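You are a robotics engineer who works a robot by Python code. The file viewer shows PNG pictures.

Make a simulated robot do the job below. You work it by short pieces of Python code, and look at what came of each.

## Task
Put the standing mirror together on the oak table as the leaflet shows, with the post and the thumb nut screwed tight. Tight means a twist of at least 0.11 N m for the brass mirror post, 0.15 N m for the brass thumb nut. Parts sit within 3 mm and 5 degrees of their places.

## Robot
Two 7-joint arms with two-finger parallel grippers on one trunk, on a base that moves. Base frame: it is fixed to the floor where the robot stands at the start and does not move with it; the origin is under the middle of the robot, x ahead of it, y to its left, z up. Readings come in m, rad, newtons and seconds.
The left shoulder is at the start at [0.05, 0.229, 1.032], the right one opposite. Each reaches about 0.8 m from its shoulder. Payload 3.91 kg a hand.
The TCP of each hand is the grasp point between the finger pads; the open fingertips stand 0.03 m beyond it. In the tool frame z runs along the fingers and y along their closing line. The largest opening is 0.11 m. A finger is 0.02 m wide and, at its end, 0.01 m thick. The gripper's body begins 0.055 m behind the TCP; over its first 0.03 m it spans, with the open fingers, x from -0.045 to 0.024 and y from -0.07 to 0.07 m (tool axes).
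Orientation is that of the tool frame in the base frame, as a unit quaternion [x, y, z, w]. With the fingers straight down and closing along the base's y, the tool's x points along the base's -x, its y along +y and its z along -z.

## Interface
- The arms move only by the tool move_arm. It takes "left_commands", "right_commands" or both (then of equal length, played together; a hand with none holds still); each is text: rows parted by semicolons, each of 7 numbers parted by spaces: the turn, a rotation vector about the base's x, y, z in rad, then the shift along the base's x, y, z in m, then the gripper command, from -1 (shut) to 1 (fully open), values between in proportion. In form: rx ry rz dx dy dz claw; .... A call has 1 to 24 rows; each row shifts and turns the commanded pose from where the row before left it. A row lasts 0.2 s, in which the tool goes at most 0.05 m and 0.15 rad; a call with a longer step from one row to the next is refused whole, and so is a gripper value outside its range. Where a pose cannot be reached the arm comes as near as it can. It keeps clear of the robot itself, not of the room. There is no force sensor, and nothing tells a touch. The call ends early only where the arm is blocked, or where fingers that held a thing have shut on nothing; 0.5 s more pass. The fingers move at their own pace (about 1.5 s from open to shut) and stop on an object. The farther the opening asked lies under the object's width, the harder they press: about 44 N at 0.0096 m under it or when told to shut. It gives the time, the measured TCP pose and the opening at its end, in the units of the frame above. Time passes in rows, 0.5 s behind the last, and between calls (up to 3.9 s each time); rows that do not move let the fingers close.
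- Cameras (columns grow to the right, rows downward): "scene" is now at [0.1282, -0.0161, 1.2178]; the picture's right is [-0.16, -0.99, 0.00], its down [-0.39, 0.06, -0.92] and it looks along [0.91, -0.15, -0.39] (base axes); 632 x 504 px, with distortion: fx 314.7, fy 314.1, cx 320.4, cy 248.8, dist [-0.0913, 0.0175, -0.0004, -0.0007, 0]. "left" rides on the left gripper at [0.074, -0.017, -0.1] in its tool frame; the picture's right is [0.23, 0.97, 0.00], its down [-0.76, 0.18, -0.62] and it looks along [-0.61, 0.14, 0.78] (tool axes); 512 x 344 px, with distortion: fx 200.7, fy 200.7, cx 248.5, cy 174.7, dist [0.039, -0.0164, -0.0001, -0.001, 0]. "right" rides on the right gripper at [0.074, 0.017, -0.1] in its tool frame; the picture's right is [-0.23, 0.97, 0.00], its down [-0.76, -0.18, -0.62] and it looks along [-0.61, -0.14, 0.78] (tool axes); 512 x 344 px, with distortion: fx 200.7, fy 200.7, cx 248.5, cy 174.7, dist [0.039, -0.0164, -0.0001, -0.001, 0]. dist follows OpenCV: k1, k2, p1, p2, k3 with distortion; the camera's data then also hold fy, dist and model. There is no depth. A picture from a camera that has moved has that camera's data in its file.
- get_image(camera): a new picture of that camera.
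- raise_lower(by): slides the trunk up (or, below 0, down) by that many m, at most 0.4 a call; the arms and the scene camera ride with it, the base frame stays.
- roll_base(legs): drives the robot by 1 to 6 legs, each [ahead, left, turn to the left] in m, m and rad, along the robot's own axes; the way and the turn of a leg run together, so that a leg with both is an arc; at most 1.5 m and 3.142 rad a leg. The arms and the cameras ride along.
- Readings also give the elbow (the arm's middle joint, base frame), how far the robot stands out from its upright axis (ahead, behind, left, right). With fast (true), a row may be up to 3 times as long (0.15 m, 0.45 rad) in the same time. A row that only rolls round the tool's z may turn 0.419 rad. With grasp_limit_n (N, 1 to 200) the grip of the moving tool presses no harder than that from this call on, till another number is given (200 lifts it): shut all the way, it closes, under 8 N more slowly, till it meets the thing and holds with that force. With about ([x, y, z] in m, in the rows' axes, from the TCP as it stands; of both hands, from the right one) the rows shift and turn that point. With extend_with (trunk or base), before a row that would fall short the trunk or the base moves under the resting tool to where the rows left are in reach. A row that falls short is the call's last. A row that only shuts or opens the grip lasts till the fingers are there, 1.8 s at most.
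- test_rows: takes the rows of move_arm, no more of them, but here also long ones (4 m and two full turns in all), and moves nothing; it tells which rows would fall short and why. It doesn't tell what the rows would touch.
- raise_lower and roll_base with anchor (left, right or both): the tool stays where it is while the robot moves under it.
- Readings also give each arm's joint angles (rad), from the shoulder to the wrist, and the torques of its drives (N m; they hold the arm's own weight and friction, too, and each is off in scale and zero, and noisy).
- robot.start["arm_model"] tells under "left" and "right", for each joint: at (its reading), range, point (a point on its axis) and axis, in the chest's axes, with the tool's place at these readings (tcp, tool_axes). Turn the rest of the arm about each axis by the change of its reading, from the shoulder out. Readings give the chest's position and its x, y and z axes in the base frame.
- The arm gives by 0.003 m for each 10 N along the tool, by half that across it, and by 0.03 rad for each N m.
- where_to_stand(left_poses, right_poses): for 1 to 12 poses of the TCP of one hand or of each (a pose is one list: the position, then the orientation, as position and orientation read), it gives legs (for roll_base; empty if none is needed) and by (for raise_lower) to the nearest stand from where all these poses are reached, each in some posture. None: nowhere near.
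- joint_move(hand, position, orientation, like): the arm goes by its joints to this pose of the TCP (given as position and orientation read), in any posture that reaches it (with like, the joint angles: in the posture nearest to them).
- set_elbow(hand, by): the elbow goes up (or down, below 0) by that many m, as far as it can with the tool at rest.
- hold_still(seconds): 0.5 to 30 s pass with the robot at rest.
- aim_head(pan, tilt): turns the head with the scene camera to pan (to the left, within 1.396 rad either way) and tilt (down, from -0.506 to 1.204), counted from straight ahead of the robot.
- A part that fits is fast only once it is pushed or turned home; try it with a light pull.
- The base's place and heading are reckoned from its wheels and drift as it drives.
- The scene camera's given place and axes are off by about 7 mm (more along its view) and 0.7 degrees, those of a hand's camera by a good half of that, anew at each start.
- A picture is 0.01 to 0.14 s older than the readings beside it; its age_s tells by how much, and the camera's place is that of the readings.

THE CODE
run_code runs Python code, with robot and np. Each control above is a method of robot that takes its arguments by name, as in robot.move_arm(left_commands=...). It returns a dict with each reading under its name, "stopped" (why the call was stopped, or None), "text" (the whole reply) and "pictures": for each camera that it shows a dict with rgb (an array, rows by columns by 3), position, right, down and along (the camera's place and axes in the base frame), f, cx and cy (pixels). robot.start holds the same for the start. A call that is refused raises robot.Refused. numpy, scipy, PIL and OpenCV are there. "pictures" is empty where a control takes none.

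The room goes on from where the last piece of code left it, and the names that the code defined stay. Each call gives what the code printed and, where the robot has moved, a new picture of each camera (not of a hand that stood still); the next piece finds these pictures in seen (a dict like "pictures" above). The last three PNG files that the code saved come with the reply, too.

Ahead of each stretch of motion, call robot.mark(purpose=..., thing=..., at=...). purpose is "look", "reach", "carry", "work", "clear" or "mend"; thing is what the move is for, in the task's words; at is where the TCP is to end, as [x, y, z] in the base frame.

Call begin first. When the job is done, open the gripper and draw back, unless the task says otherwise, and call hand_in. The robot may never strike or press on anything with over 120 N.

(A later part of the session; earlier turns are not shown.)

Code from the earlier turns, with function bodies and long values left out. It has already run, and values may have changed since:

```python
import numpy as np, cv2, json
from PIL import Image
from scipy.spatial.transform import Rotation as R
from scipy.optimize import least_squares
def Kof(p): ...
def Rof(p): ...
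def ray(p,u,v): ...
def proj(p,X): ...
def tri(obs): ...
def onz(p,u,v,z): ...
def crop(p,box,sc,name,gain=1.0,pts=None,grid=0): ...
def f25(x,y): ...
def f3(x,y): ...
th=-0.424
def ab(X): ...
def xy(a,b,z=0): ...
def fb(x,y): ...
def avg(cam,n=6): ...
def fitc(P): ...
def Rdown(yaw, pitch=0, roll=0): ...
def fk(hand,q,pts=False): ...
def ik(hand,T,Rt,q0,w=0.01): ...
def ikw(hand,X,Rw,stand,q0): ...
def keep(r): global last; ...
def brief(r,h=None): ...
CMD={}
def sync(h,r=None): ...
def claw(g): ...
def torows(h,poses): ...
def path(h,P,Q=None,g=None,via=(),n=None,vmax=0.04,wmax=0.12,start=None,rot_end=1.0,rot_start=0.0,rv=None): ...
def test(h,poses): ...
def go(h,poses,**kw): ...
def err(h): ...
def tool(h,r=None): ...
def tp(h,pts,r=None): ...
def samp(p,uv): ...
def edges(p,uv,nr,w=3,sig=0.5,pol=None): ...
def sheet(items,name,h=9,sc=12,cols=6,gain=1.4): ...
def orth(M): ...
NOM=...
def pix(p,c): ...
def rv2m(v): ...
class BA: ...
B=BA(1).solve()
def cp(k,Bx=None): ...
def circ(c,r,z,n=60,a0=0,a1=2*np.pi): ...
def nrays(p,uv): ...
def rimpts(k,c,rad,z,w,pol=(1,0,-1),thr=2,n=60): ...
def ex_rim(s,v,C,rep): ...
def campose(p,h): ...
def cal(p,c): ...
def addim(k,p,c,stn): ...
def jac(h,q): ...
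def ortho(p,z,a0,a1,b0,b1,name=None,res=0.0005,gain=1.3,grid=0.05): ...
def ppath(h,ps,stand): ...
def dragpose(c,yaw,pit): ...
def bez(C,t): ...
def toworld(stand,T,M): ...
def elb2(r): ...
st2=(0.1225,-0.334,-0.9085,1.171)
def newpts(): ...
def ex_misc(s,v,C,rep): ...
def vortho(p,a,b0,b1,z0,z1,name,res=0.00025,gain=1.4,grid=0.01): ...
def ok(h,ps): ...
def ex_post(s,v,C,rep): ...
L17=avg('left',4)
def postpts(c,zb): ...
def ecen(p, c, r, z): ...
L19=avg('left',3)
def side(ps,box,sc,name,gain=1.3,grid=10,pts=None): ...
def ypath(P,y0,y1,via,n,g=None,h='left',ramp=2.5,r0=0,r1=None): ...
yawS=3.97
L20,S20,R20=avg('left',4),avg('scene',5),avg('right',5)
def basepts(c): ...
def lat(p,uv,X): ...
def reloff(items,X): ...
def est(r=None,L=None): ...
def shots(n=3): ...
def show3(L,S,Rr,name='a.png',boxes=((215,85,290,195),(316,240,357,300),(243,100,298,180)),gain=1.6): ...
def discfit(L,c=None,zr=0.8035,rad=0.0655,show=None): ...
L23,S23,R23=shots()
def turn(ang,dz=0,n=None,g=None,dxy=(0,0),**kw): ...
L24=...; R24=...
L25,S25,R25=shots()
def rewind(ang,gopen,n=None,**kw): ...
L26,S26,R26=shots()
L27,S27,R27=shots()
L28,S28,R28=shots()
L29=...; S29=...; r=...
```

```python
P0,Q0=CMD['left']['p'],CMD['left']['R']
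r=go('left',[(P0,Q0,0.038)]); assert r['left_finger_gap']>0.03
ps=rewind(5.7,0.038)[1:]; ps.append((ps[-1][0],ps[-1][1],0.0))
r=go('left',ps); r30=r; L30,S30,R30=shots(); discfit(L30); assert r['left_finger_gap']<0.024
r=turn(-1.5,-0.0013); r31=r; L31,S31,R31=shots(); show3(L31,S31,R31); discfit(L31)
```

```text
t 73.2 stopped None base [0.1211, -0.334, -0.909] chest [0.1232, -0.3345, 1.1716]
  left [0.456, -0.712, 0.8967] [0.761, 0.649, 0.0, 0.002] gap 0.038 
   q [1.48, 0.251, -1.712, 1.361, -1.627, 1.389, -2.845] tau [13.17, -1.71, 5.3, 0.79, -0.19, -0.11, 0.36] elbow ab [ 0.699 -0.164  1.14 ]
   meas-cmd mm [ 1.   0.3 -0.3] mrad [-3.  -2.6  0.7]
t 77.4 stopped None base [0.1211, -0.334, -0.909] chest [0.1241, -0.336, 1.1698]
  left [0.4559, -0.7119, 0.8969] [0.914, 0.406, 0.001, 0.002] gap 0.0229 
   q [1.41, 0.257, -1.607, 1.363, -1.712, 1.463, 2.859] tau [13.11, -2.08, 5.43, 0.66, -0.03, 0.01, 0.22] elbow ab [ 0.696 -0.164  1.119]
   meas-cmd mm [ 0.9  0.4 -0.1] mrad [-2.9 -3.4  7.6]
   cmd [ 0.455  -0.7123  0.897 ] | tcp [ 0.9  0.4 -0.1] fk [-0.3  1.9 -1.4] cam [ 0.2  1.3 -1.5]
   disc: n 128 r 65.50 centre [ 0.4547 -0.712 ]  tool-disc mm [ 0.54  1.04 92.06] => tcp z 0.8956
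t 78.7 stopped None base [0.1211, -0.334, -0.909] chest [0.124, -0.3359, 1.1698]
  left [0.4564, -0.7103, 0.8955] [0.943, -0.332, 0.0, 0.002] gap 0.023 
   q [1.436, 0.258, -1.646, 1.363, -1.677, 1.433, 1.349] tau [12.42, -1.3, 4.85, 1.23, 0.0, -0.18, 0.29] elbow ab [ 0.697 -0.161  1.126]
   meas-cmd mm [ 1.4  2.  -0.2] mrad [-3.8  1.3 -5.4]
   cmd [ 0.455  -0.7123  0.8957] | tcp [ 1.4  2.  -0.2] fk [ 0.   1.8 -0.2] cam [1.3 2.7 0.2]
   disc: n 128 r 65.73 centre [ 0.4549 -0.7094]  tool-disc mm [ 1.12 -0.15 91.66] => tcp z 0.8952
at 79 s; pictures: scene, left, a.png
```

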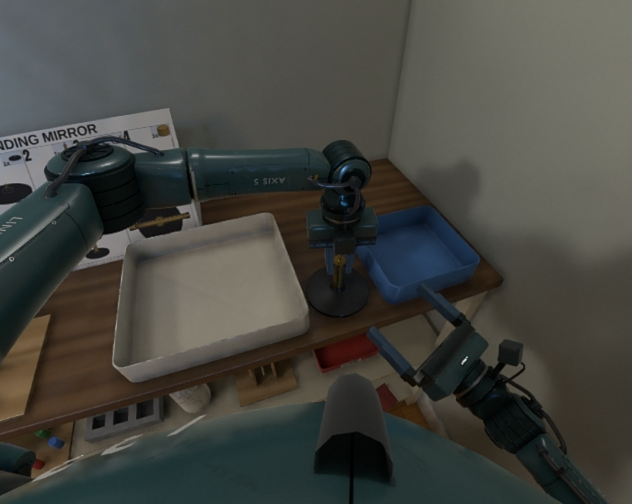

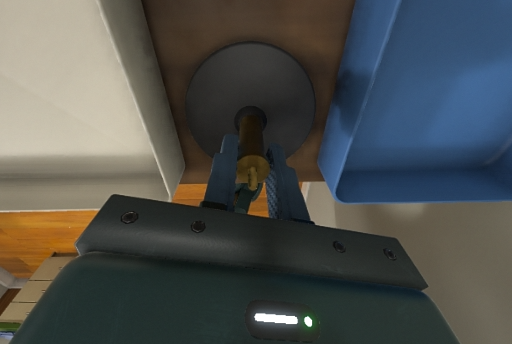

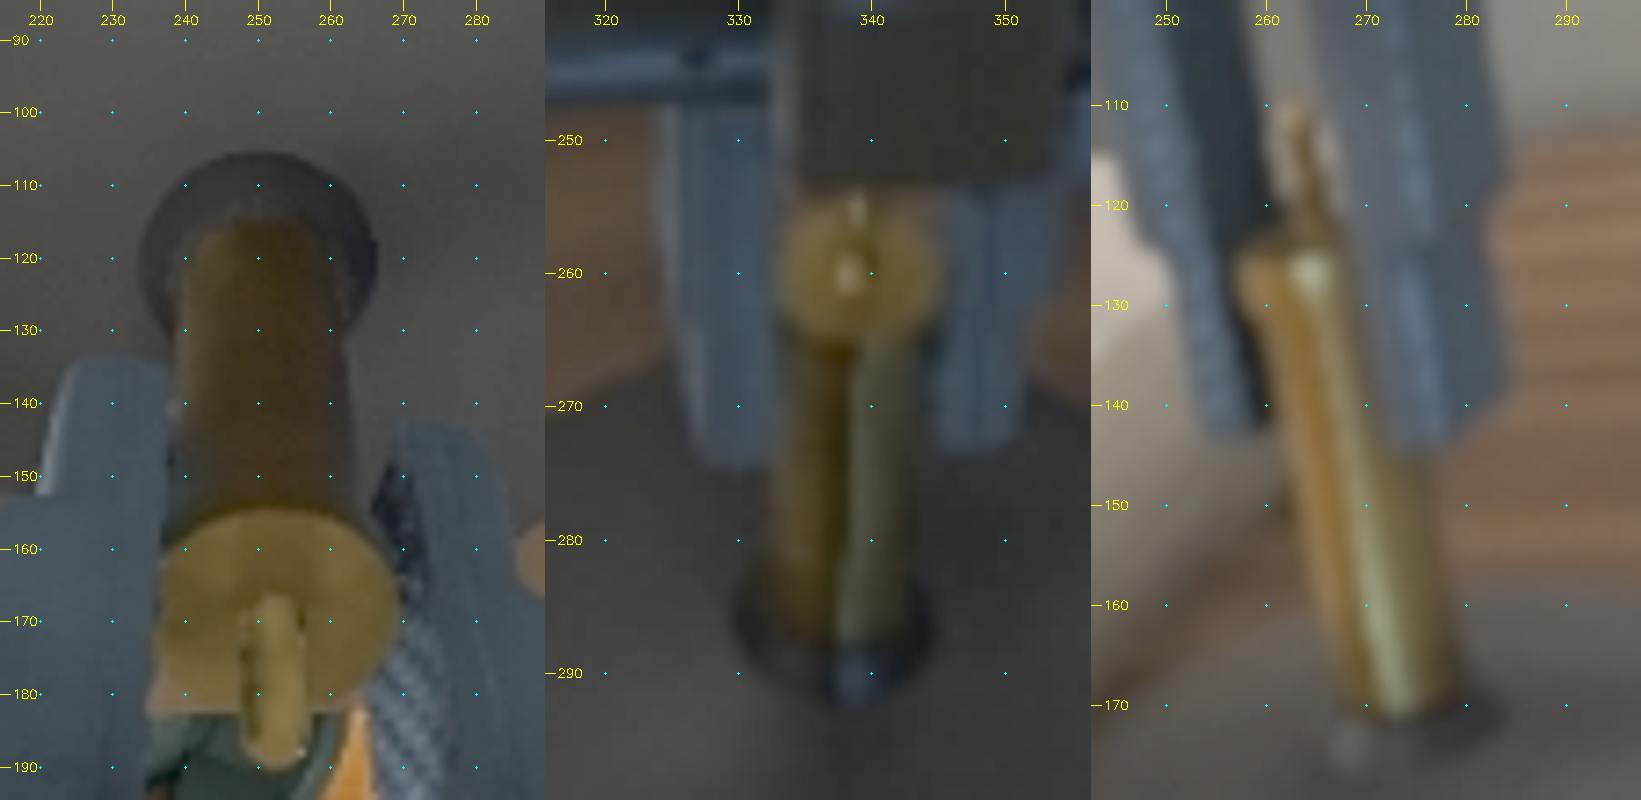

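```python
HIST=[]
for i in range(3):
    r=turn(-1.4,-0.0004); L_,S_,R_=shots(); discfit(L_); HIST.append((r,L_,S_,R_))
    if r['left_joint torques'][6]<0.08 or r['stopped']: break
show3(L_,S_,R_); side([L31]+[h[1] for h in HIST],(228,100,276,195),8,'b.png',1.6)
```

```text
t 79.8 stopped None base [0.1211, -0.334, -0.909] chest [0.1241, -0.3356, 1.1698]
  left [0.4569, -0.7103, 0.8952] [-0.511, 0.86, 0.002, -0.001] gap 0.023 
   q [1.454, 0.253, -1.674, 1.354, -1.649, 1.419, -0.049] tau [12.66, -2.85, 5.2, 0.69, 0.05, -0.67, 0.22] elbow ab [ 0.699 -0.166  1.133]
   meas-cmd mm [ 1.9  2.  -0.1] mrad [2.4 3.8 2.3]
   cmd [ 0.455  -0.7123  0.8953] | tcp [ 1.9  2.  -0.1] fk [ 0.4  1.7 -0.3] cam [ 2.7  2.5 -0.4]
   disc: n 129 r 65.56 centre [ 0.4578 -0.7085]  tool-disc mm [-0.1  -1.23 91.22] => tcp z 0.8947
t 81.0 stopped None base [0.1211, -0.334, -0.909] chest [0.1242, -0.3357, 1.1698]
  left [0.456, -0.7112, 0.8944] [0.162, 0.987, 0.003, 0.002] gap 0.023 
   q [1.468, 0.248, -1.696, 1.353, -1.635, 1.408, -1.445] tau [12.58, -2.75, 5.29, 1.34, 0.04, -0.71, 0.18] elbow ab [ 0.694 -0.168  1.138]
   meas-cmd mm [ 1.   1.1 -0.5] mrad [ 5.3 -4.9  4.6]
   cmd [ 0.455  -0.7123  0.8949] | tcp [ 1.   1.1 -0.5] fk [-0.3  1.7 -0.2] cam [ 1.4 -0.6  0.1]
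   disc: n 129 r 65.61 centre [ 0.4577 -0.7128]  tool-disc mm [-1.12 -0.15 91.16] => tcp z 0.8947
t 82.3 stopped None base [0.1211, -0.334, -0.909] chest [0.1242, -0.3358, 1.1698]
  left [0.4555, -0.7114, 0.8941] [0.76, 0.65, 0.0, 0.003] gap 0.023 
   q [1.48, 0.25, -1.714, 1.361, -1.628, 1.389, -2.84] tau [12.46, -2.86, 4.67, 1.24, 0.25, -0.34, 0.24] elbow ab [ 0.698 -0.164  1.144]
   meas-cmd mm [ 0.5  0.9 -0.4] mrad [-4.6 -3.9  3.5]
   cmd [ 0.455  -0.7123  0.8945] | tcp [ 0.5  0.9 -0.4] fk [-0.3  1.5  0.2] cam [0.1 1.5 0.3]
   disc: n 128 r 65.62 centre [ 0.4555 -0.7121]  tool-disc mm [-0.31  1.1  90.95] => tcp z 0.8944
at 82 s; pictures: scene, left, a.png, b.png
```

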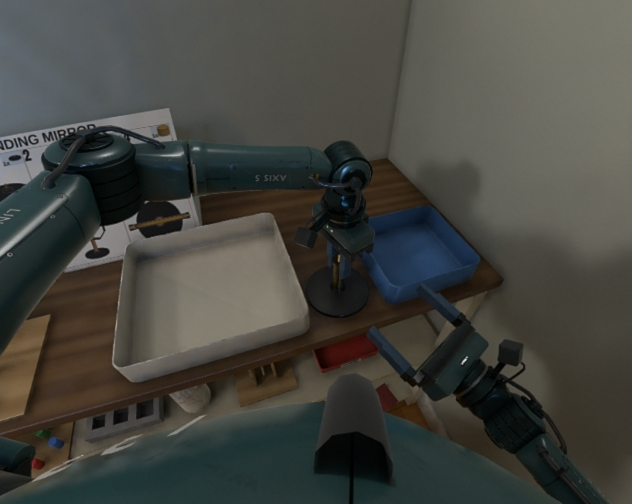

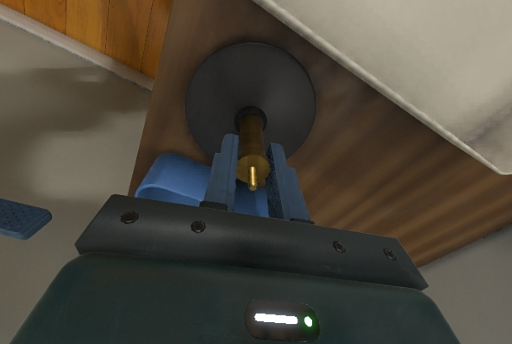

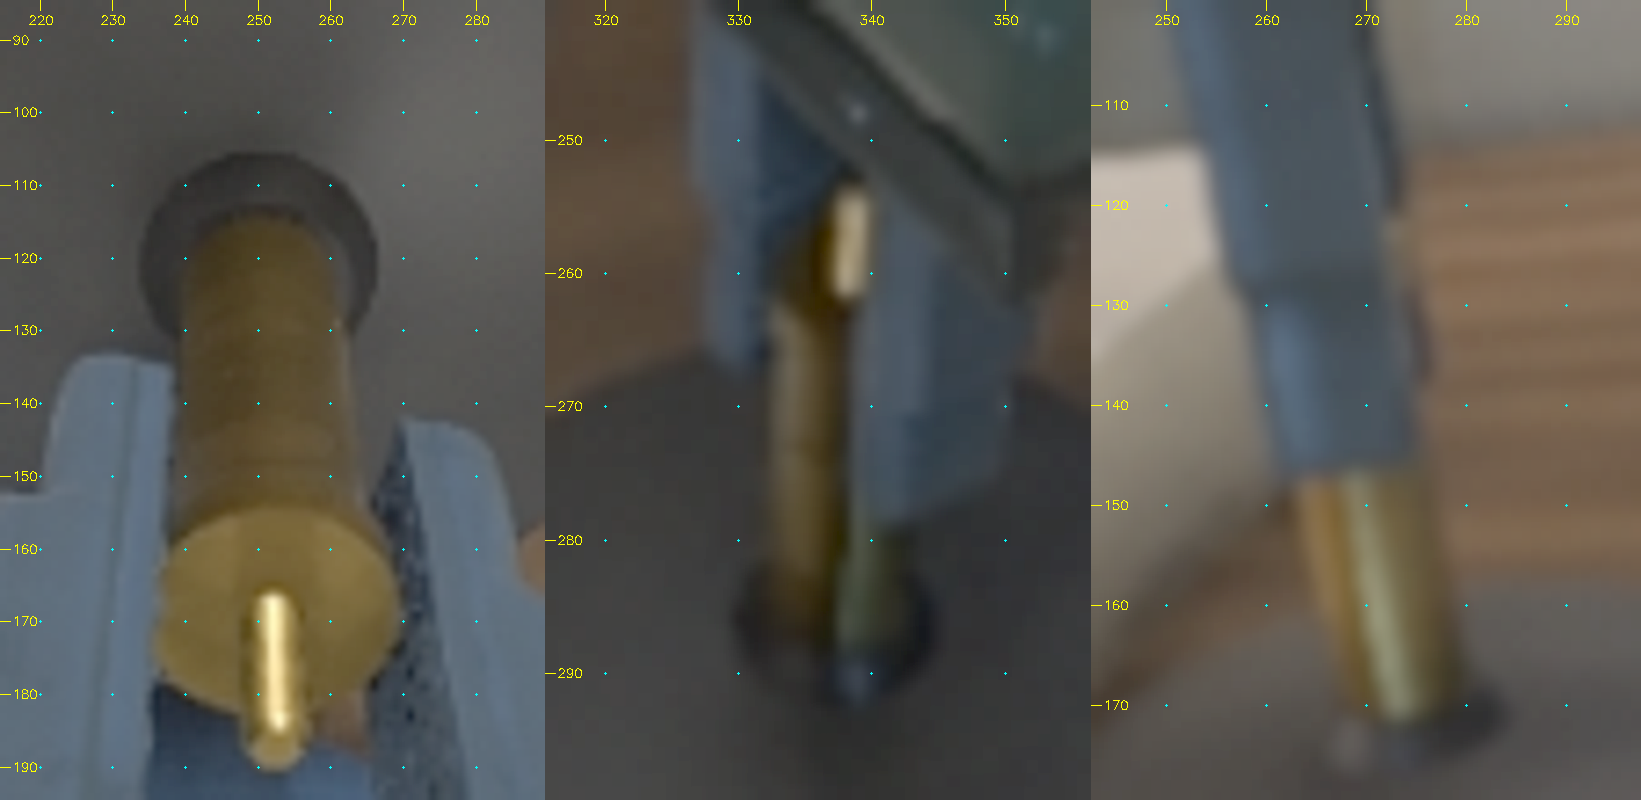

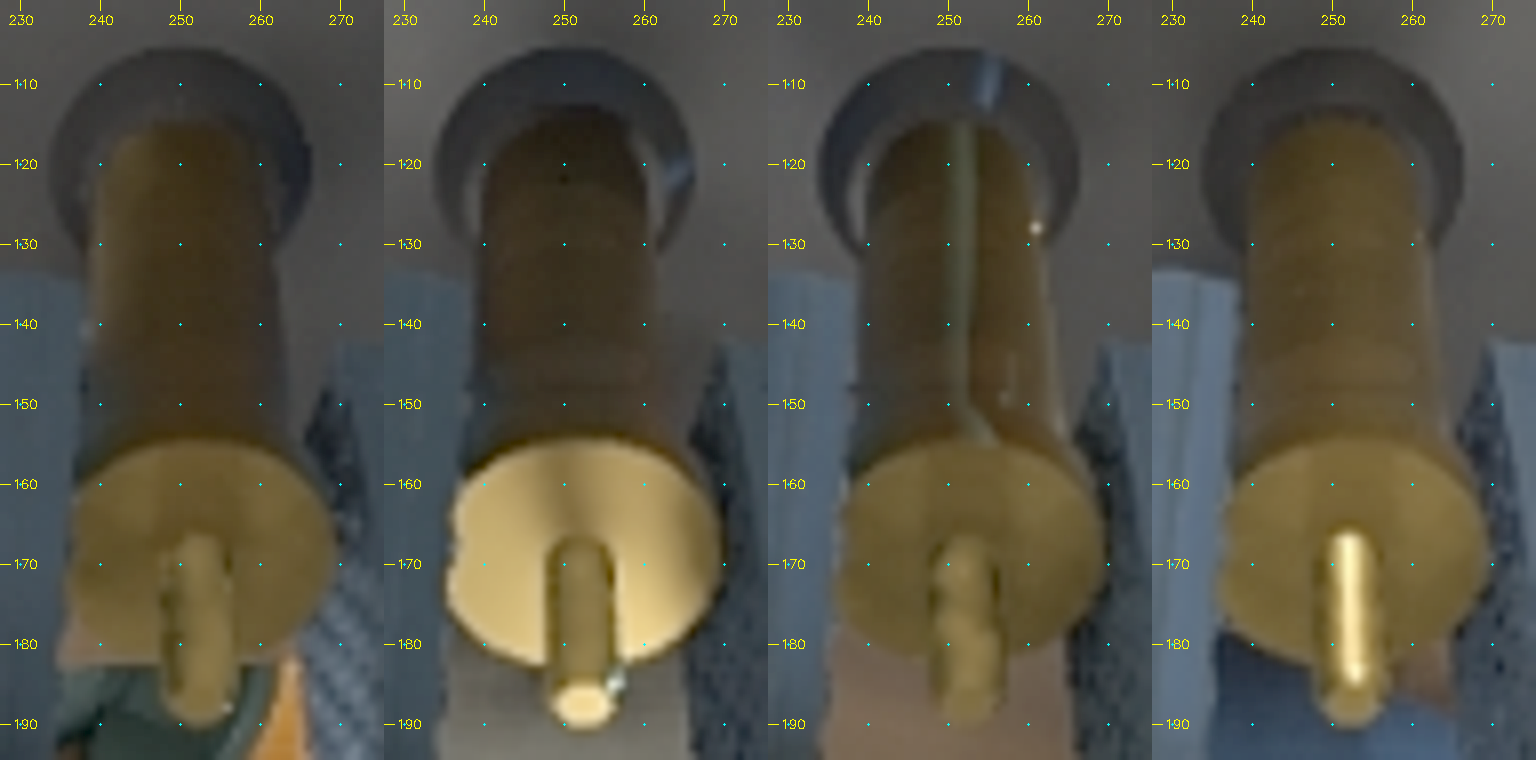

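```python
def shift(pa,pb,box):
    x0,y0,x1,y1=box; U,V=np.meshgrid(np.arange(x0,x1),np.arange(y0,y1)); uv=np.stack([U,V],-1).astype(float); A=samp(pa,uv)
    o=least_squares(lambda x:(samp(pb,uv+x[:2])*x[2]+x[3]-A).ravel(),[0,0,1,0],loss='soft_l1',f_scale=4,diff_step=None,x_scale=[1,1,.1,5]); return o.x[:2]
def coll(L):
    # front edge of the collar's top face and of the stud's tip in the hand picture
    uv=np.c_[np.arange(249,256.),np.full(7,153.5)]; e,gm,d=edges(L,uv,np.tile([0,1.],(7,1)),5,0.6,(1,1,1)); return e[:,1].mean().round(2)
print([coll(L) for L in (L23,L24,L25,L26,L27,L28,L29,L30,L31)],[coll(h[1]) for h in HIST])
print(shift(S25,S29,(335,251,342,264)),shift(S29,HIST[-1][2],(335,251,342,264)))
def regrip(ang=5.7,gopen=0.038,gmax=0.024):
    P0,Q0=CMD['left']['p'],CMD['left']['R']
    r=go('left',[(P0,Q0,gopen)]); assert r['left_finger_gap']>gopen-0.008
    ps=rewind(ang,gopen)[1:]; ps.append((ps[-1][0],ps[-1][1],0.0))
    r=go('left',ps); assert r['left_finger_gap']<gmax
regrip(); L_,S_,R_=shots(); discfit(L_); print(coll(L_)); H2_=[(last,L_,S_,R_)]
for i in range(4):
    r=turn(-1.425,-0.0008 if i==0 else -0.0003); L_,S_,R_=shots(); discfit(L_); print('   collar',coll(L_)); H2_.append((r,L_,S_,R_))
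    if r['left_joint torques'][6]<0.08 or r['stopped']: break
show3(L_,S_,R_)
```

```text
[np.float64(150.71), np.float64(151.07), np.float64(151.01), np.float64(153.19), np.float64(153.64), np.float64(153.61), np.float64(153.5), np.float64(154.43), np.float64(154.79)] [np.float64(154.73), np.float64(153.2), np.float64(154.43)]
[0.0426 0.7506] [-0.0009  0.2181]
t 82.8 stopped None base [0.1211, -0.334, -0.909] chest [0.1241, -0.336, 1.1698]
  left [0.4544, -0.712, 0.894] [0.761, 0.648, 0.0, 0.002] gap 0.0381 
   q [1.478, 0.25, -1.716, 1.363, -1.63, 1.388, -2.84] tau [13.16, -1.62, 5.41, 0.17, -0.18, -0.11, 0.36] elbow ab [ 0.698 -0.165  1.137]
   meas-cmd mm [-0.6  0.3 -0.5] mrad [-3.  -2.6 -0.9]
t 87.1 stopped None base [0.1211, -0.334, -0.909] chest [0.1239, -0.3352, 1.172]
  left [0.4558, -0.7112, 0.8934] [0.914, 0.405, 0.0, 0.002] gap 0.0231 
   q [1.401, 0.255, -1.606, 1.358, -1.719, 1.459, 2.855] tau [13.5, -1.39, 5.48, 1.72, 0.04, -0.07, 0.23] elbow ab [ 0.695 -0.163  1.118]
   meas-cmd mm [ 0.8  1.1 -1.1] mrad [-3.7 -1.6  5.8]
   cmd [ 0.455  -0.7123  0.8945] | tcp [ 0.8  1.1 -1.1] fk [-0.5  1.6 -0.5] cam [-0.2  2.1 -1. ]
   disc: n 128 r 65.85 centre [ 0.4544 -0.7116]  tool-disc mm [ 0.25  1.07 89.01] => tcp z 0.8925
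155.44
t 88.4 stopped None base [0.1211, -0.334, -0.909] chest [0.1239, -0.3352, 1.172]
  left [0.4559, -0.7113, 0.8949] [0.957, -0.29, -0.001, 0.0] gap 0.023 
   q [1.426, 0.255, -1.644, 1.358, -1.682, 1.433, 1.435] tau [13.99, -1.56, 5.51, 1.36, -0.18, -0.14, 0.14] elbow ab [ 0.695 -0.162  1.126]
   meas-cmd mm [0.9 1.  1.2] mrad [0.6 1.9 8.1]
   cmd [ 0.455  -0.7123  0.8937] | tcp [0.9 1.  1.2] fk [-1.   2.2 -0. ] cam [ 0.8  3.1 -1.3]
   disc: n 129 r 65.56 centre [ 0.4547 -0.7091]  tool-disc mm [ 1.   -0.1  88.72] => tcp z 0.8922
   collar 155.91
t 89.7 stopped None base [0.1211, -0.334, -0.909] chest [0.124, -0.3352, 1.172]
  left [0.4554, -0.7119, 0.893] [-0.535, 0.845, 0.0, 0.001] gap 0.0233 
   q [1.449, 0.248, -1.677, 1.351, -1.66, 1.415, 0.012] tau [13.46, -1.51, 5.94, 0.96, -0.08, -0.08, -0.07] elbow ab [ 0.696 -0.166  1.131]
   meas-cmd mm [ 0.4  0.4 -0.4] mrad [ 1.1 -1.7  8.9]
   cmd [ 0.455  -0.7123  0.8934] | tcp [ 0.4  0.4 -0.4] fk [-0.3  0.9  0.5] cam [ 1.6  1.7 -0.7]
   disc: n 128 r 65.75 centre [ 0.4568 -0.709 ]  tool-disc mm [-0.11 -1.33 88.44] => tcp z 0.8919
   collar 156.67
at 90 s; pictures: scene, left, a.png
```

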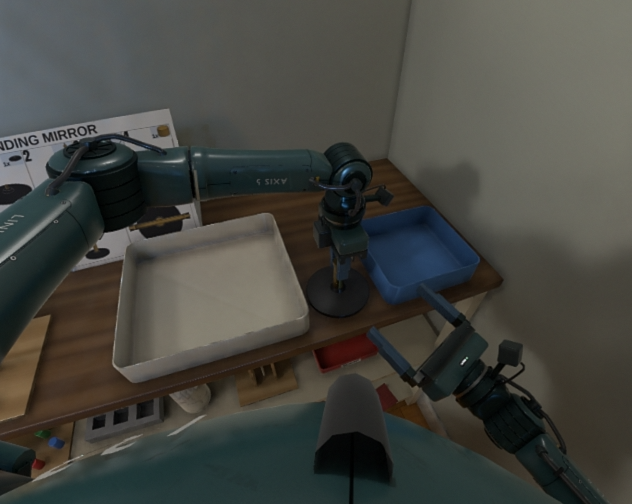

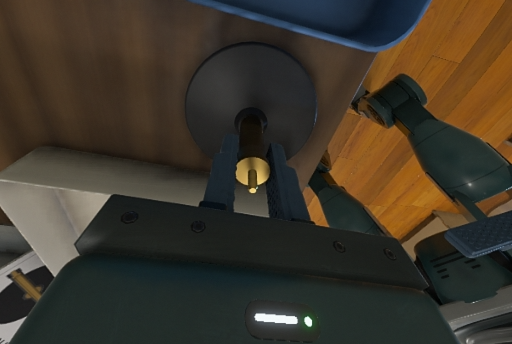

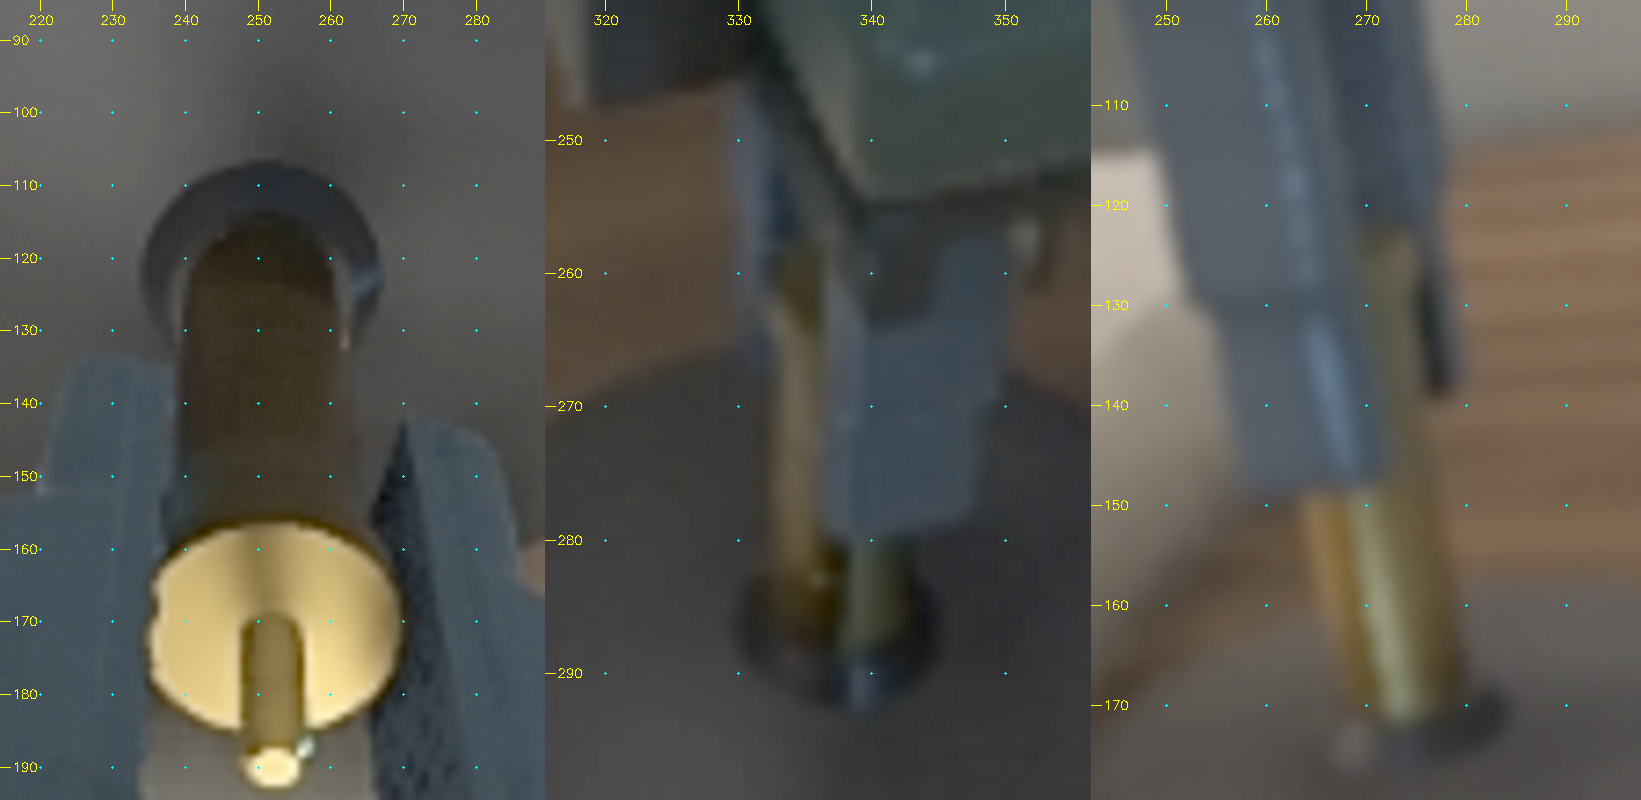

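```python
def toolplane(p,L,y,name=None,res=0.0003,gain=1.9):
    t,Q=campose(L,'left'); Z,X=np.meshgrid(np.arange(-0.17,0.04,res),np.arange(-0.07,0.13,res),indexing='ij')
    W=t+Q.apply(np.c_[X.ravel(),np.full(X.size,y),Z.ravel()]); uv=pix(p,(W-p['position'])@p['_R']).reshape(*Z.shape,2).astype(np.float32)
    im=cv2.remap(p['rgb'],uv[...,0],uv[...,1],cv2.INTER_CUBIC); im=(255*(im/255.)**(1/gain)).astype(np.uint8)
    for z in np.arange(-0.16,0.04,.01):
        yy=int(round((z+.17)/res)); cv2.putText(im,'%d'%round(z*1000),(2,yy+4),0,.4,(255,255,0),1)
        for x in np.arange(-.06,.13,.01):
            xx=int(round((x+.07)/res)); cv2.circle(im,(xx,yy),1,(0,255,255),-1); cv2.putText(im,'%d'%round(x*100),(xx-6,12),0,.4,(255,255,0),1)
    return im
Image.fromarray(np.hstack([toolplane(cal(R25,'right'),L25,-0.017),toolplane(cal(R24,'right'),L24,-0.017)])).save('a.png')
Image.fromarray(np.hstack([toolplane(cal(R25,'right'),L25,0.0),toolplane(cal(S20,'scene'),L20,-0.017)])).save('b.png')
addim('L19',L19,'left',2)
for nme,o in dict(c1=[(151.2,77.2),(78.5,125)],c2=[(166.5,68.3),(101.5,111)],c3=[(187,97.2),(144.5,153.7)],c4=[(173,106),(123,165.2)],floorA=[(181,69.5),(140.3,104)],bendA=[(233.5,26),(229,28)],bendB=[(240,42.2),(237,54)],peg=[(279,7.5),(288,7)]).items():
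    X,e=tri([(cp('L16'),*o[0]),(cp('L17'),*o[1])]); print(nme,ab(X),e)
```

```text
c1 [0.7316 0.3241 0.9266] [0.0001, 0.0001]
c2 [0.7314 0.3136 0.9267] [0.0, 0.0]
c3 [0.7144 0.3128 0.9275] [0.0002, 0.0002]
c4 [0.7139 0.3236 0.9273] [0.0001, 0.0001]
floorA [0.7264 0.3141 0.9064] [0.0002, 0.0002]
bendA [0.7282 0.2881 0.697 ] [0.0007, 0.0007]
bendB [0.7165 0.2791 0.8289] [0.0006, 0.0006]
peg [0.7231 0.2385 0.8228] [0.0, 0.0]
at 90 s; pictures: a.png, b.png
```

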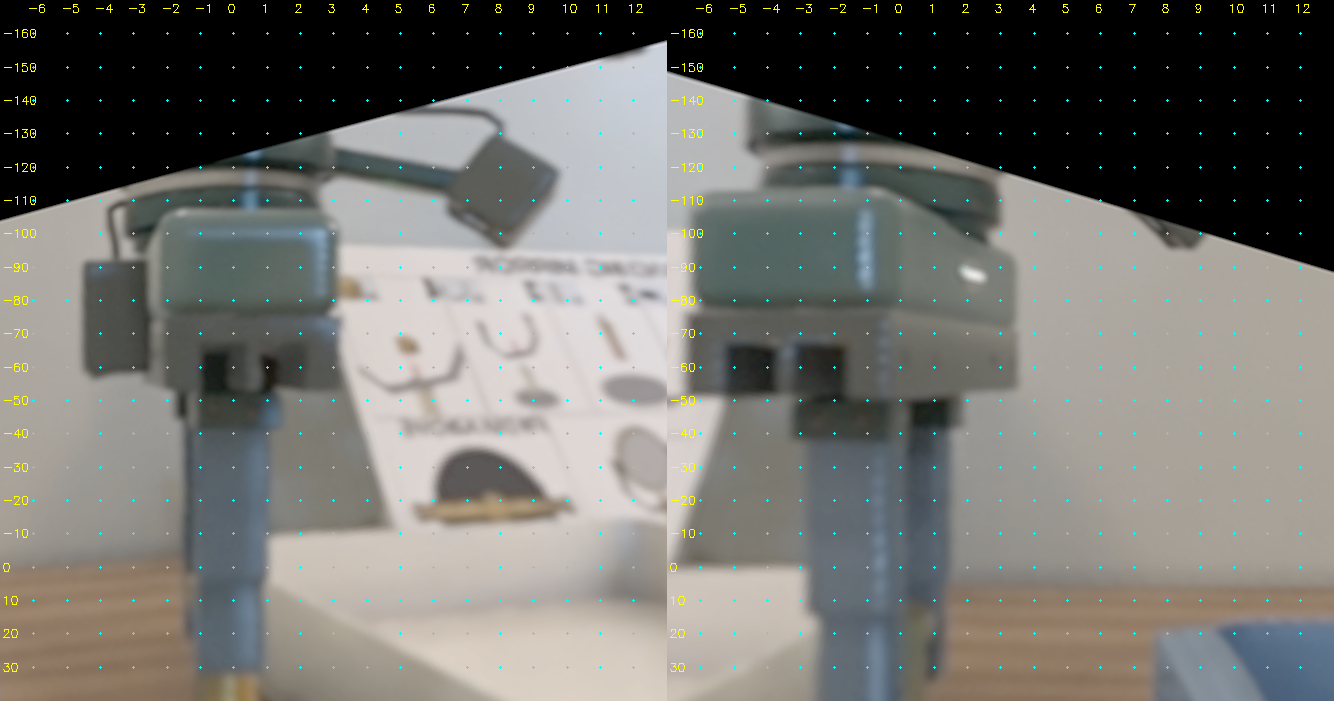

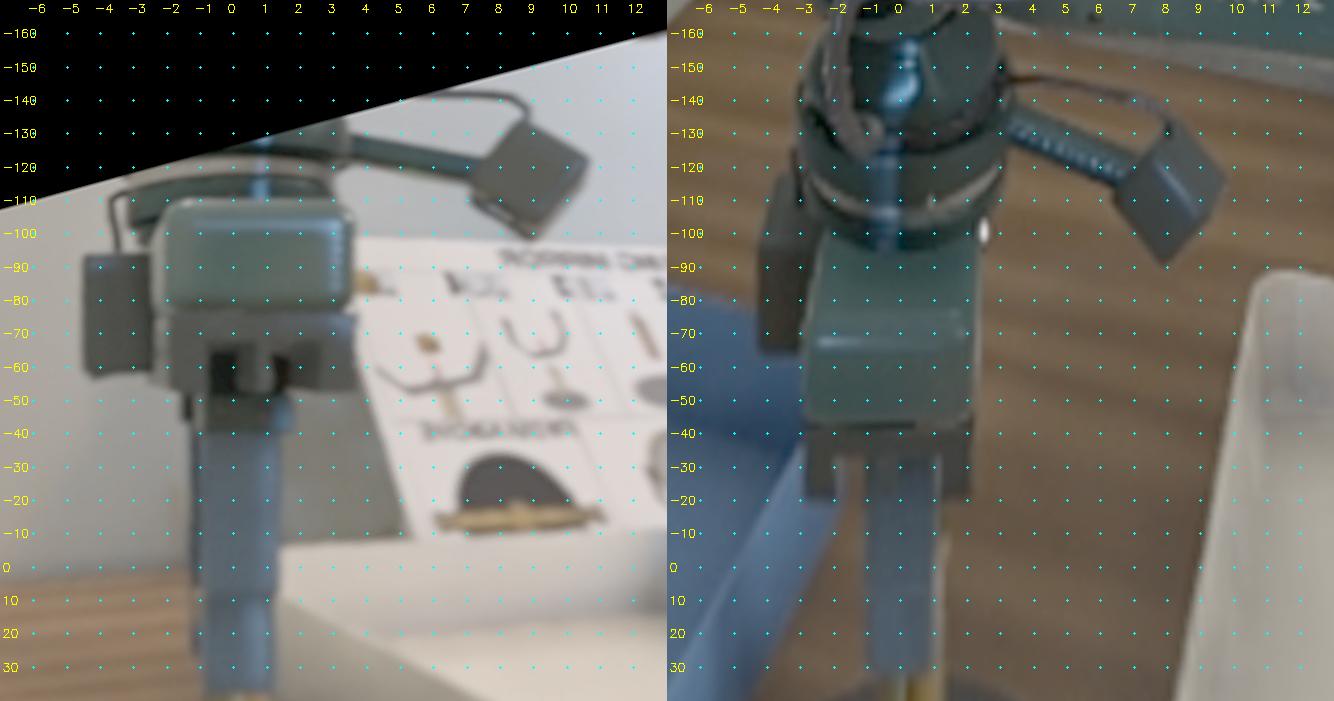

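```python
POSTC=CMD['left']['p'].copy(); print(POSTC)
t0_,R0_=NOM['left']; tc=t0_+R0_@B.v['left'][:3]; Rc=R0_@rv2m(B.v['left'][3:])
LT=dict(L17); LT.update(position=tc,right=Rc[:,0],down=Rc[:,1],along=Rc[:,2]); LT['_R']=Rc   # left camera in the tool frame
for uv in [(111,194),(395,237),(428,286),(75,247)]:
    o,d=ray(LT,*uv); print('body corner',o+d*(0.023-o[0])/d[0])
print('pin R',ab(tri([(cp('S2'),134.5,356),(cp('L2'),101.5,133),(cp('S0'),220+630/5-.5,150+591/5-.5)])[0]))
print('pin L',ab(tri([(cp('S2'),52,375),(cp('S0'),220+287/5-.5,150+546/5-.5),(cp('L3'),277.7,154.3)])[0]))
yawNow=yawS-2.85; yawY=th+np.pi/2
hovY=xy(0.7228,0.2625,0.975)
robot.mark(purpose="clear",thing="brass mirror post",at=list(map(float,POSTC+[0,0,0.07])))
r=go('left',[(POSTC,CMD['left']['R'],0.04)]); assert r['left_finger_gap']>0.032
L32,S32,R32=shots(); r32=r
robot.mark(purpose="reach",thing="yoke",at=list(map(float,xy(0.7228,0.2625,0.836))))
Q=CMD['left']['R']; up=[(POSTC+[0,0,z],Q,0.04) for z in (0.012,0.035,0.06)]
ps=up+path('left',hovY,Rdown(yawY),0.034,via=[POSTC+[0,0,0.13],xy(0.76,-0.2,1.02),xy(0.7228,0.22,1.02)],start=up[-1],n=21)
ppath('left',ps[::2],st2); assert ok('left',ps)
r=go('left',ps); r33=r; L33,S33,R33=shots(4)
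for k,p,c in [('L33',L33,'left'),('S33',S33,'scene'),('R33',R33,'right')]: addim(k,p,c,2)
```

```text
[ 0.455  -0.7123  0.8934]
body corner [ 0.023  -0.0547 -0.0562]
body corner [ 0.023   0.054  -0.0556]
body corner [ 0.023   0.0542 -0.0746]
body corner [ 0.023  -0.0538 -0.0753]
pin R [0.7983 0.1466 0.8782]
pin L [0.8017 0.3264 0.8785]
t 90.2 stopped None base [0.1211, -0.334, -0.909] chest [0.1239, -0.3352, 1.172]
  left [0.4553, -0.7119, 0.893] [-0.532, 0.847, 0.001, 0.0] gap 0.0402 
   q [1.447, 0.248, -1.676, 1.351, -1.66, 1.415, 0.003] tau [13.28, -1.52, 5.66, 0.77, -0.11, -0.15, 0.35] elbow ab [ 0.696 -0.166  1.131]
   meas-cmd mm [ 0.3  0.4 -0.4] mrad [1.7 1.1 1.6]
   cmd [ 0.455  -0.7123  0.8934] | tcp [ 0.3  0.4 -0.4] fk [-0.7  1.1 -0. ] cam [ 2.   0.5 -0.7]
[ 0.708 -0.462  0.905] [ 1.47  0.25 -1.66  1.36 -1.64  1.43 -0.  ] 0.0 0.0 [ 0.695 -0.164  1.138]
[ 0.708 -0.462  0.953] [ 1.54  0.26 -1.62  1.38 -1.59  1.51  0.01] 0.0 0.0 [ 0.698 -0.162  1.162]
[ 0.71  -0.448  0.976] [ 1.58  0.31 -1.6   1.44 -1.56  1.55  0.01] 0.0 0.0 [ 0.702 -0.148  1.173]
[ 0.718 -0.388  0.997] [ 1.61  0.51 -1.58  1.63 -1.53  1.58  0.02] 0.0 0.0 [ 0.71  -0.088  1.183]
[ 0.725 -0.302  1.008] [ 1.64  0.78 -1.57  1.86 -1.51  1.61 -0.03] 0.0 0.0 [ 0.702 -0.003  1.186]
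[ 0.73  -0.216  1.013] [ 1.65  1.06 -1.56  2.01 -1.5   1.63 -0.15] 0.0 0.0 [0.67  0.078 1.184]
[ 0.732 -0.129  1.014] [ 1.66  1.35 -1.55  2.1  -1.5   1.65 -0.34] 0.0 0.0 [0.617 0.148 1.179]
[ 0.733 -0.042  1.013] [ 1.66  1.61 -1.55  2.11 -1.52  1.67 -0.59] 0.0 0.0 [0.552 0.196 1.172]
[0.732 0.045 1.01 ] [ 1.66  1.82 -1.54  2.04 -1.54  1.68 -0.88] 0.0 0.0 [0.491 0.222 1.167]
[0.729 0.131 1.004] [ 1.65  1.97 -1.55  1.89 -1.57  1.67 -1.16] 0.0 0.0 [0.447 0.232 1.163]
[0.725 0.211 0.993] [ 1.64  2.04 -1.57  1.7  -1.59  1.64 -1.43] 0.0 0.0 [0.426 0.235 1.162]
[0.723 0.255 0.98 ] [ 1.64  2.05 -1.6   1.56 -1.6   1.6  -1.57] 0.0 0.0 [0.423 0.235 1.162]
every row is in reach
rows 24 max step 0.0434 0.002
t 95.6 stopped None base [0.1211, -0.334, -0.909] chest [0.124, -0.3353, 1.1729]
  left [0.7678, -0.0572, 0.9736] [-0.543, 0.84, 0.001, 0.001] gap 0.0351 
   q [1.663, 2.053, -1.634, 1.538, -1.616, 1.59, -1.599] tau [-2.53, -2.69, 5.88, 0.74, -0.17, -0.09, 0.36] elbow ab [0.423 0.236 1.159]
   meas-cmd mm [ 1.   0.9 -1.4] mrad [ 2.8 -0.6  0.9]
   cmd [ 0.7668 -0.0581  0.975 ] | tcp [ 1.   0.9 -1.4] fk [-1.4  2.7 -0.6] cam [ 1.5  2.7 -1.4]
at 96 s; pictures: scene, left
```

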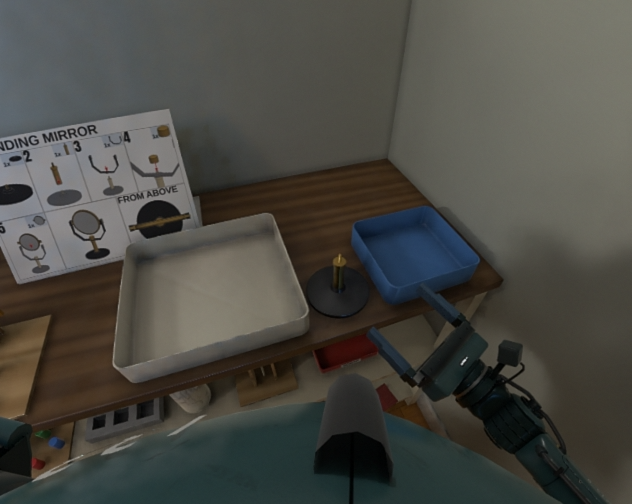

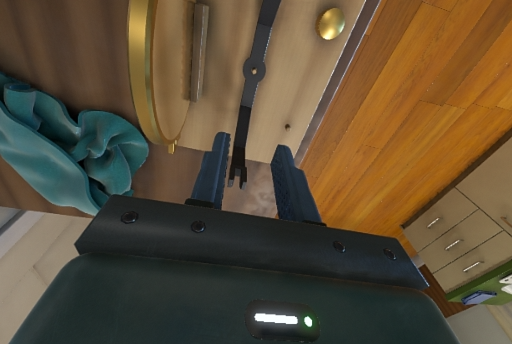

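```python
p=cp('L33')
crop(p,(205,0,305,200),7,'a.png',1.6,grid=10)
ortho(p,0.811,0.64,0.84,0.15,0.38,'b.png',res=0.0002,gain=1.6,grid=0.01)
side([S33,R33],[(315,240,360,310),(245,105,300,175)],14,'c.png',1.5)
```

```text
at 96 s; pictures: a.png, b.png, c.png
```

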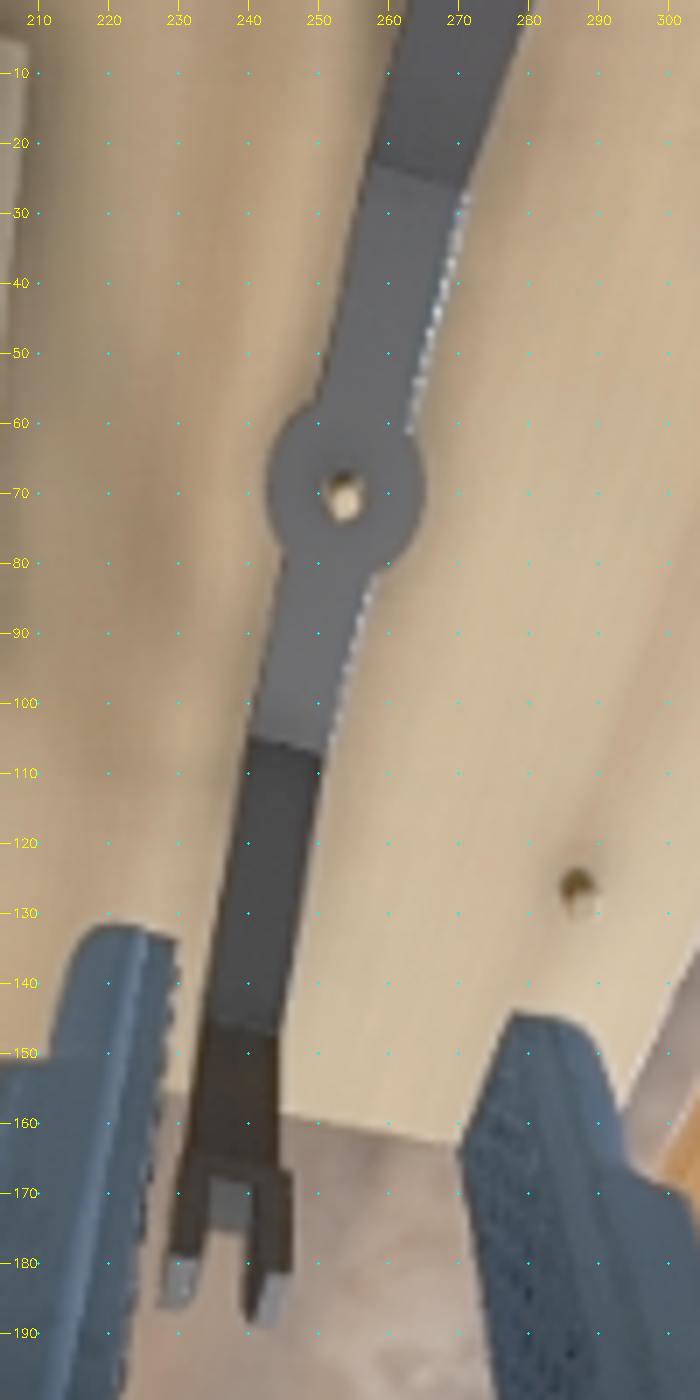

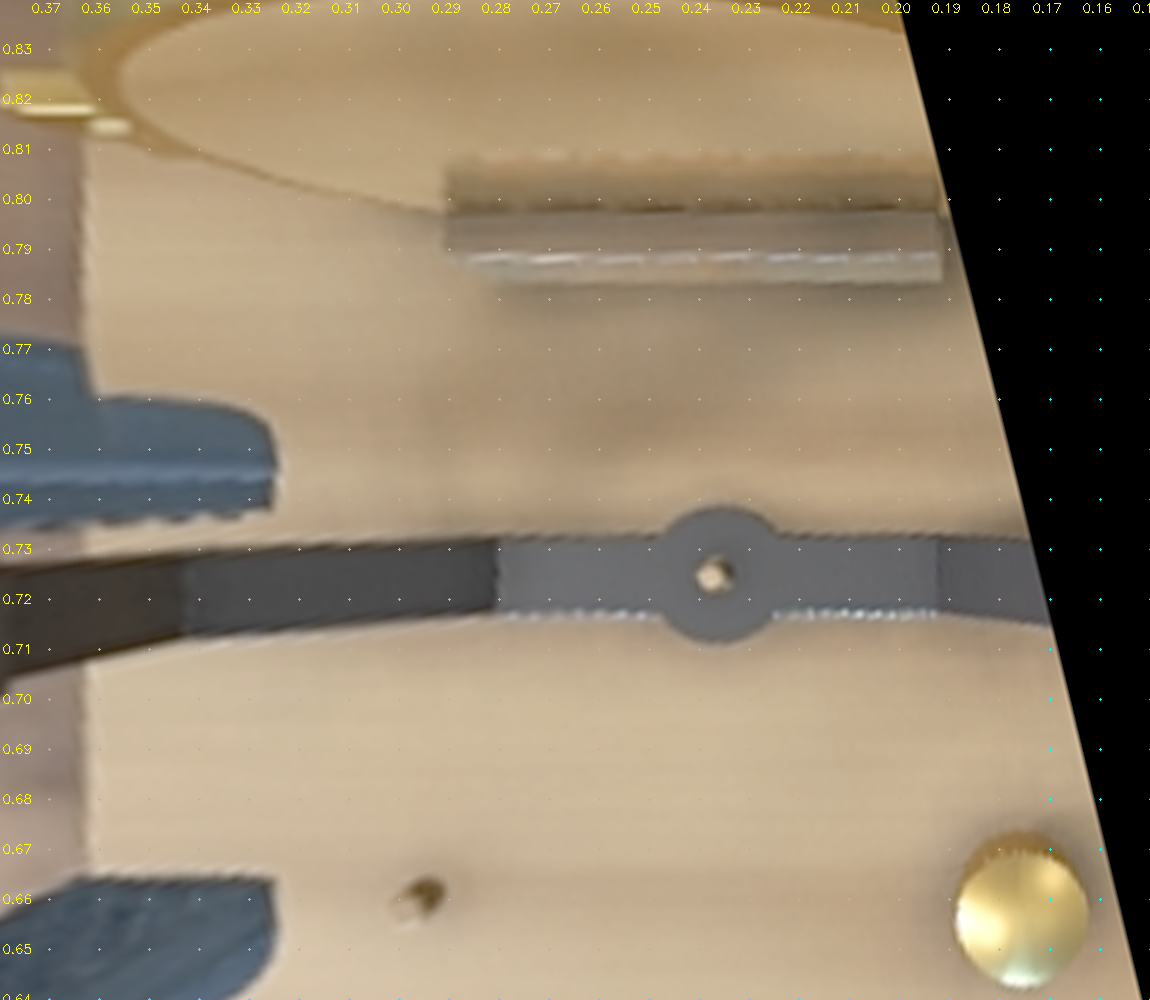

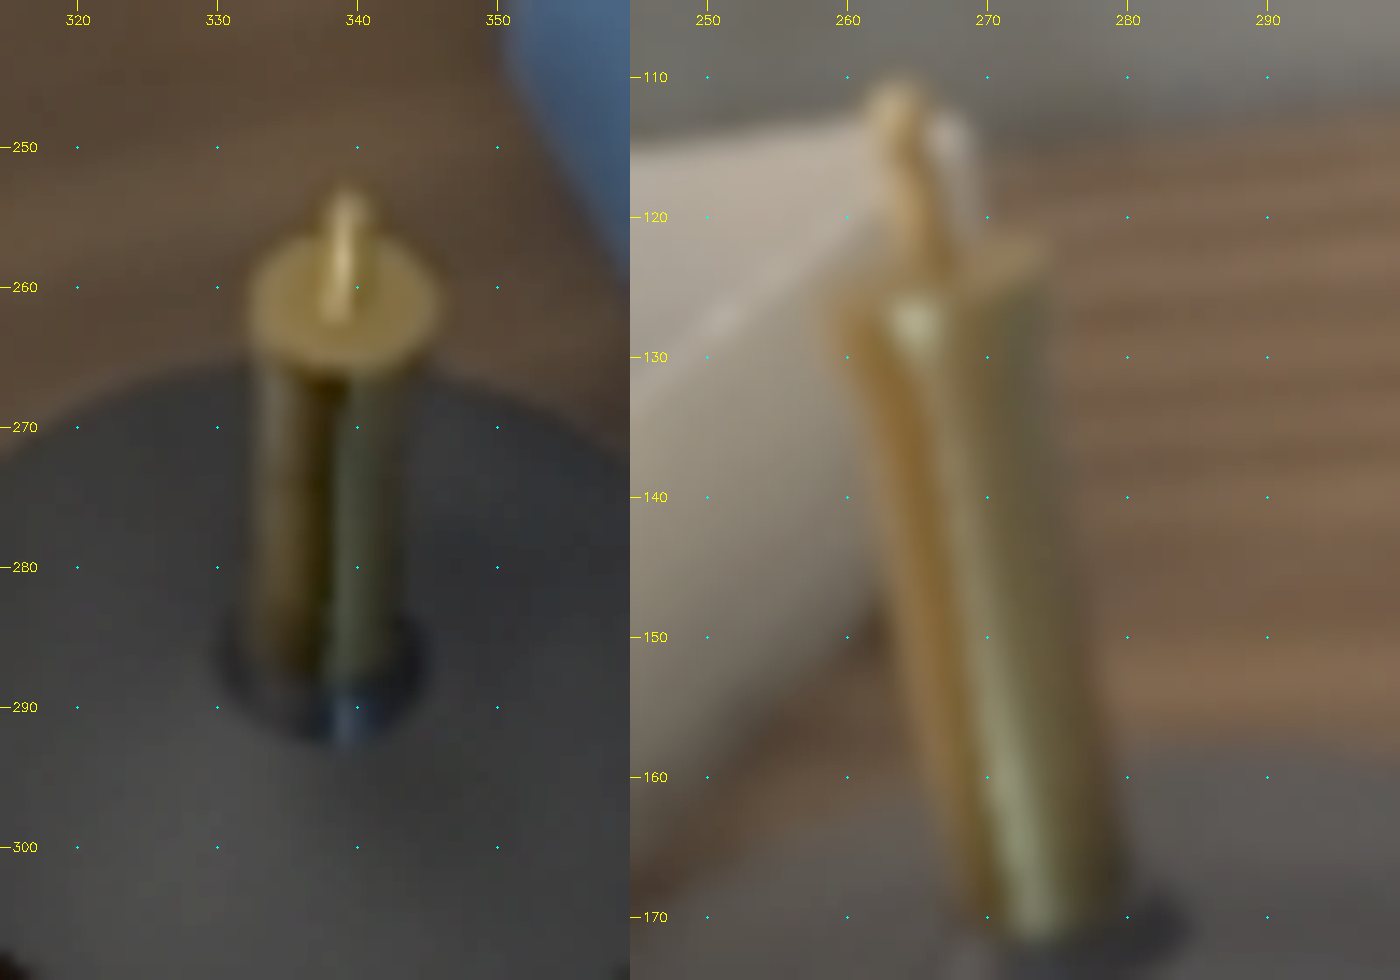

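```python
for nme,o in dict(bendA=[(233.5,26),(239.8,104.7)],bendB=[(240,42.2),(251,107.3)],c2=[(166.5,68.3),(228.7,178.7)],c3=[(187,97.2),(246,181.5)],peg=[(279,7.5),(253.7,71.3)]).items():
    X,e=tri([(cp('L16'),*o[0]),(cp('L33'),*o[1])]); print(nme,ab(X),e)
t,_=B.toolpose('L33'); d=np.array([0.7245,0.2362+0.025])-ab(t)[:2]; print(d)
P=CMD['left']['p']+xy(*d); P[2]=0.8372
ps=path('left',P,via=[np.r_[P[:2],0.95]],g=0.03,n=8); assert ok('left',ps)
r=go('left',ps); r34=r; L34=avg('left',4); est(None,L34); addim('L34',L34,'left',2); p=cp('L34')
crop(p,(205,50,305,190),9,'a.png',1.6,grid=10)
ortho(p,0.811,0.66,0.79,0.17,0.31,'b.png',res=0.00015,gain=1.6,grid=0.01); print(ab(B.toolpose('L34')[0]))
```

```text
bendA [0.7311 0.2804 0.8115] [0.0017, 0.0017]
bendB [0.7164 0.281  0.8099] [0.0009, 0.0009]
c2 [0.7324 0.3141 0.9258] [0.001, 0.001]
c3 [0.7152 0.3133 0.9264] [0.0009, 0.0009]
peg [0.7238 0.2375 0.8125] [0.0012, 0.0012]
[ 0.0015 -0.0044]
every row is in reach
rows 8 max step 0.0201 0
t 97.4 stopped None base [0.1211, -0.334, -0.909] chest [0.1239, -0.3354, 1.1729]
  left [0.7655, -0.0619, 0.8381] [-0.543, 0.84, 0.001, 0.001] gap 0.03 
   q [1.702, 1.96, -2.105, 1.438, -1.567, 1.155, -1.595] tau [-1.16, -3.58, 4.27, -0.08, 0.09, -0.3, 0.25] elbow ab [0.449 0.229 1.147]
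   meas-cmd mm [-0.8  0.8  0.9] mrad [ 2.8 -0.6  0.9]
   cmd [ 0.7663 -0.0627  0.8372] | tcp [-0.8  0.8  0.9] fk [-1.1  0.9  1.5] cam [ 0.8  2.1 -0.5]
[0.7242 0.2604 0.8367]
at 97 s; pictures: scene, left, a.png, b.png
```

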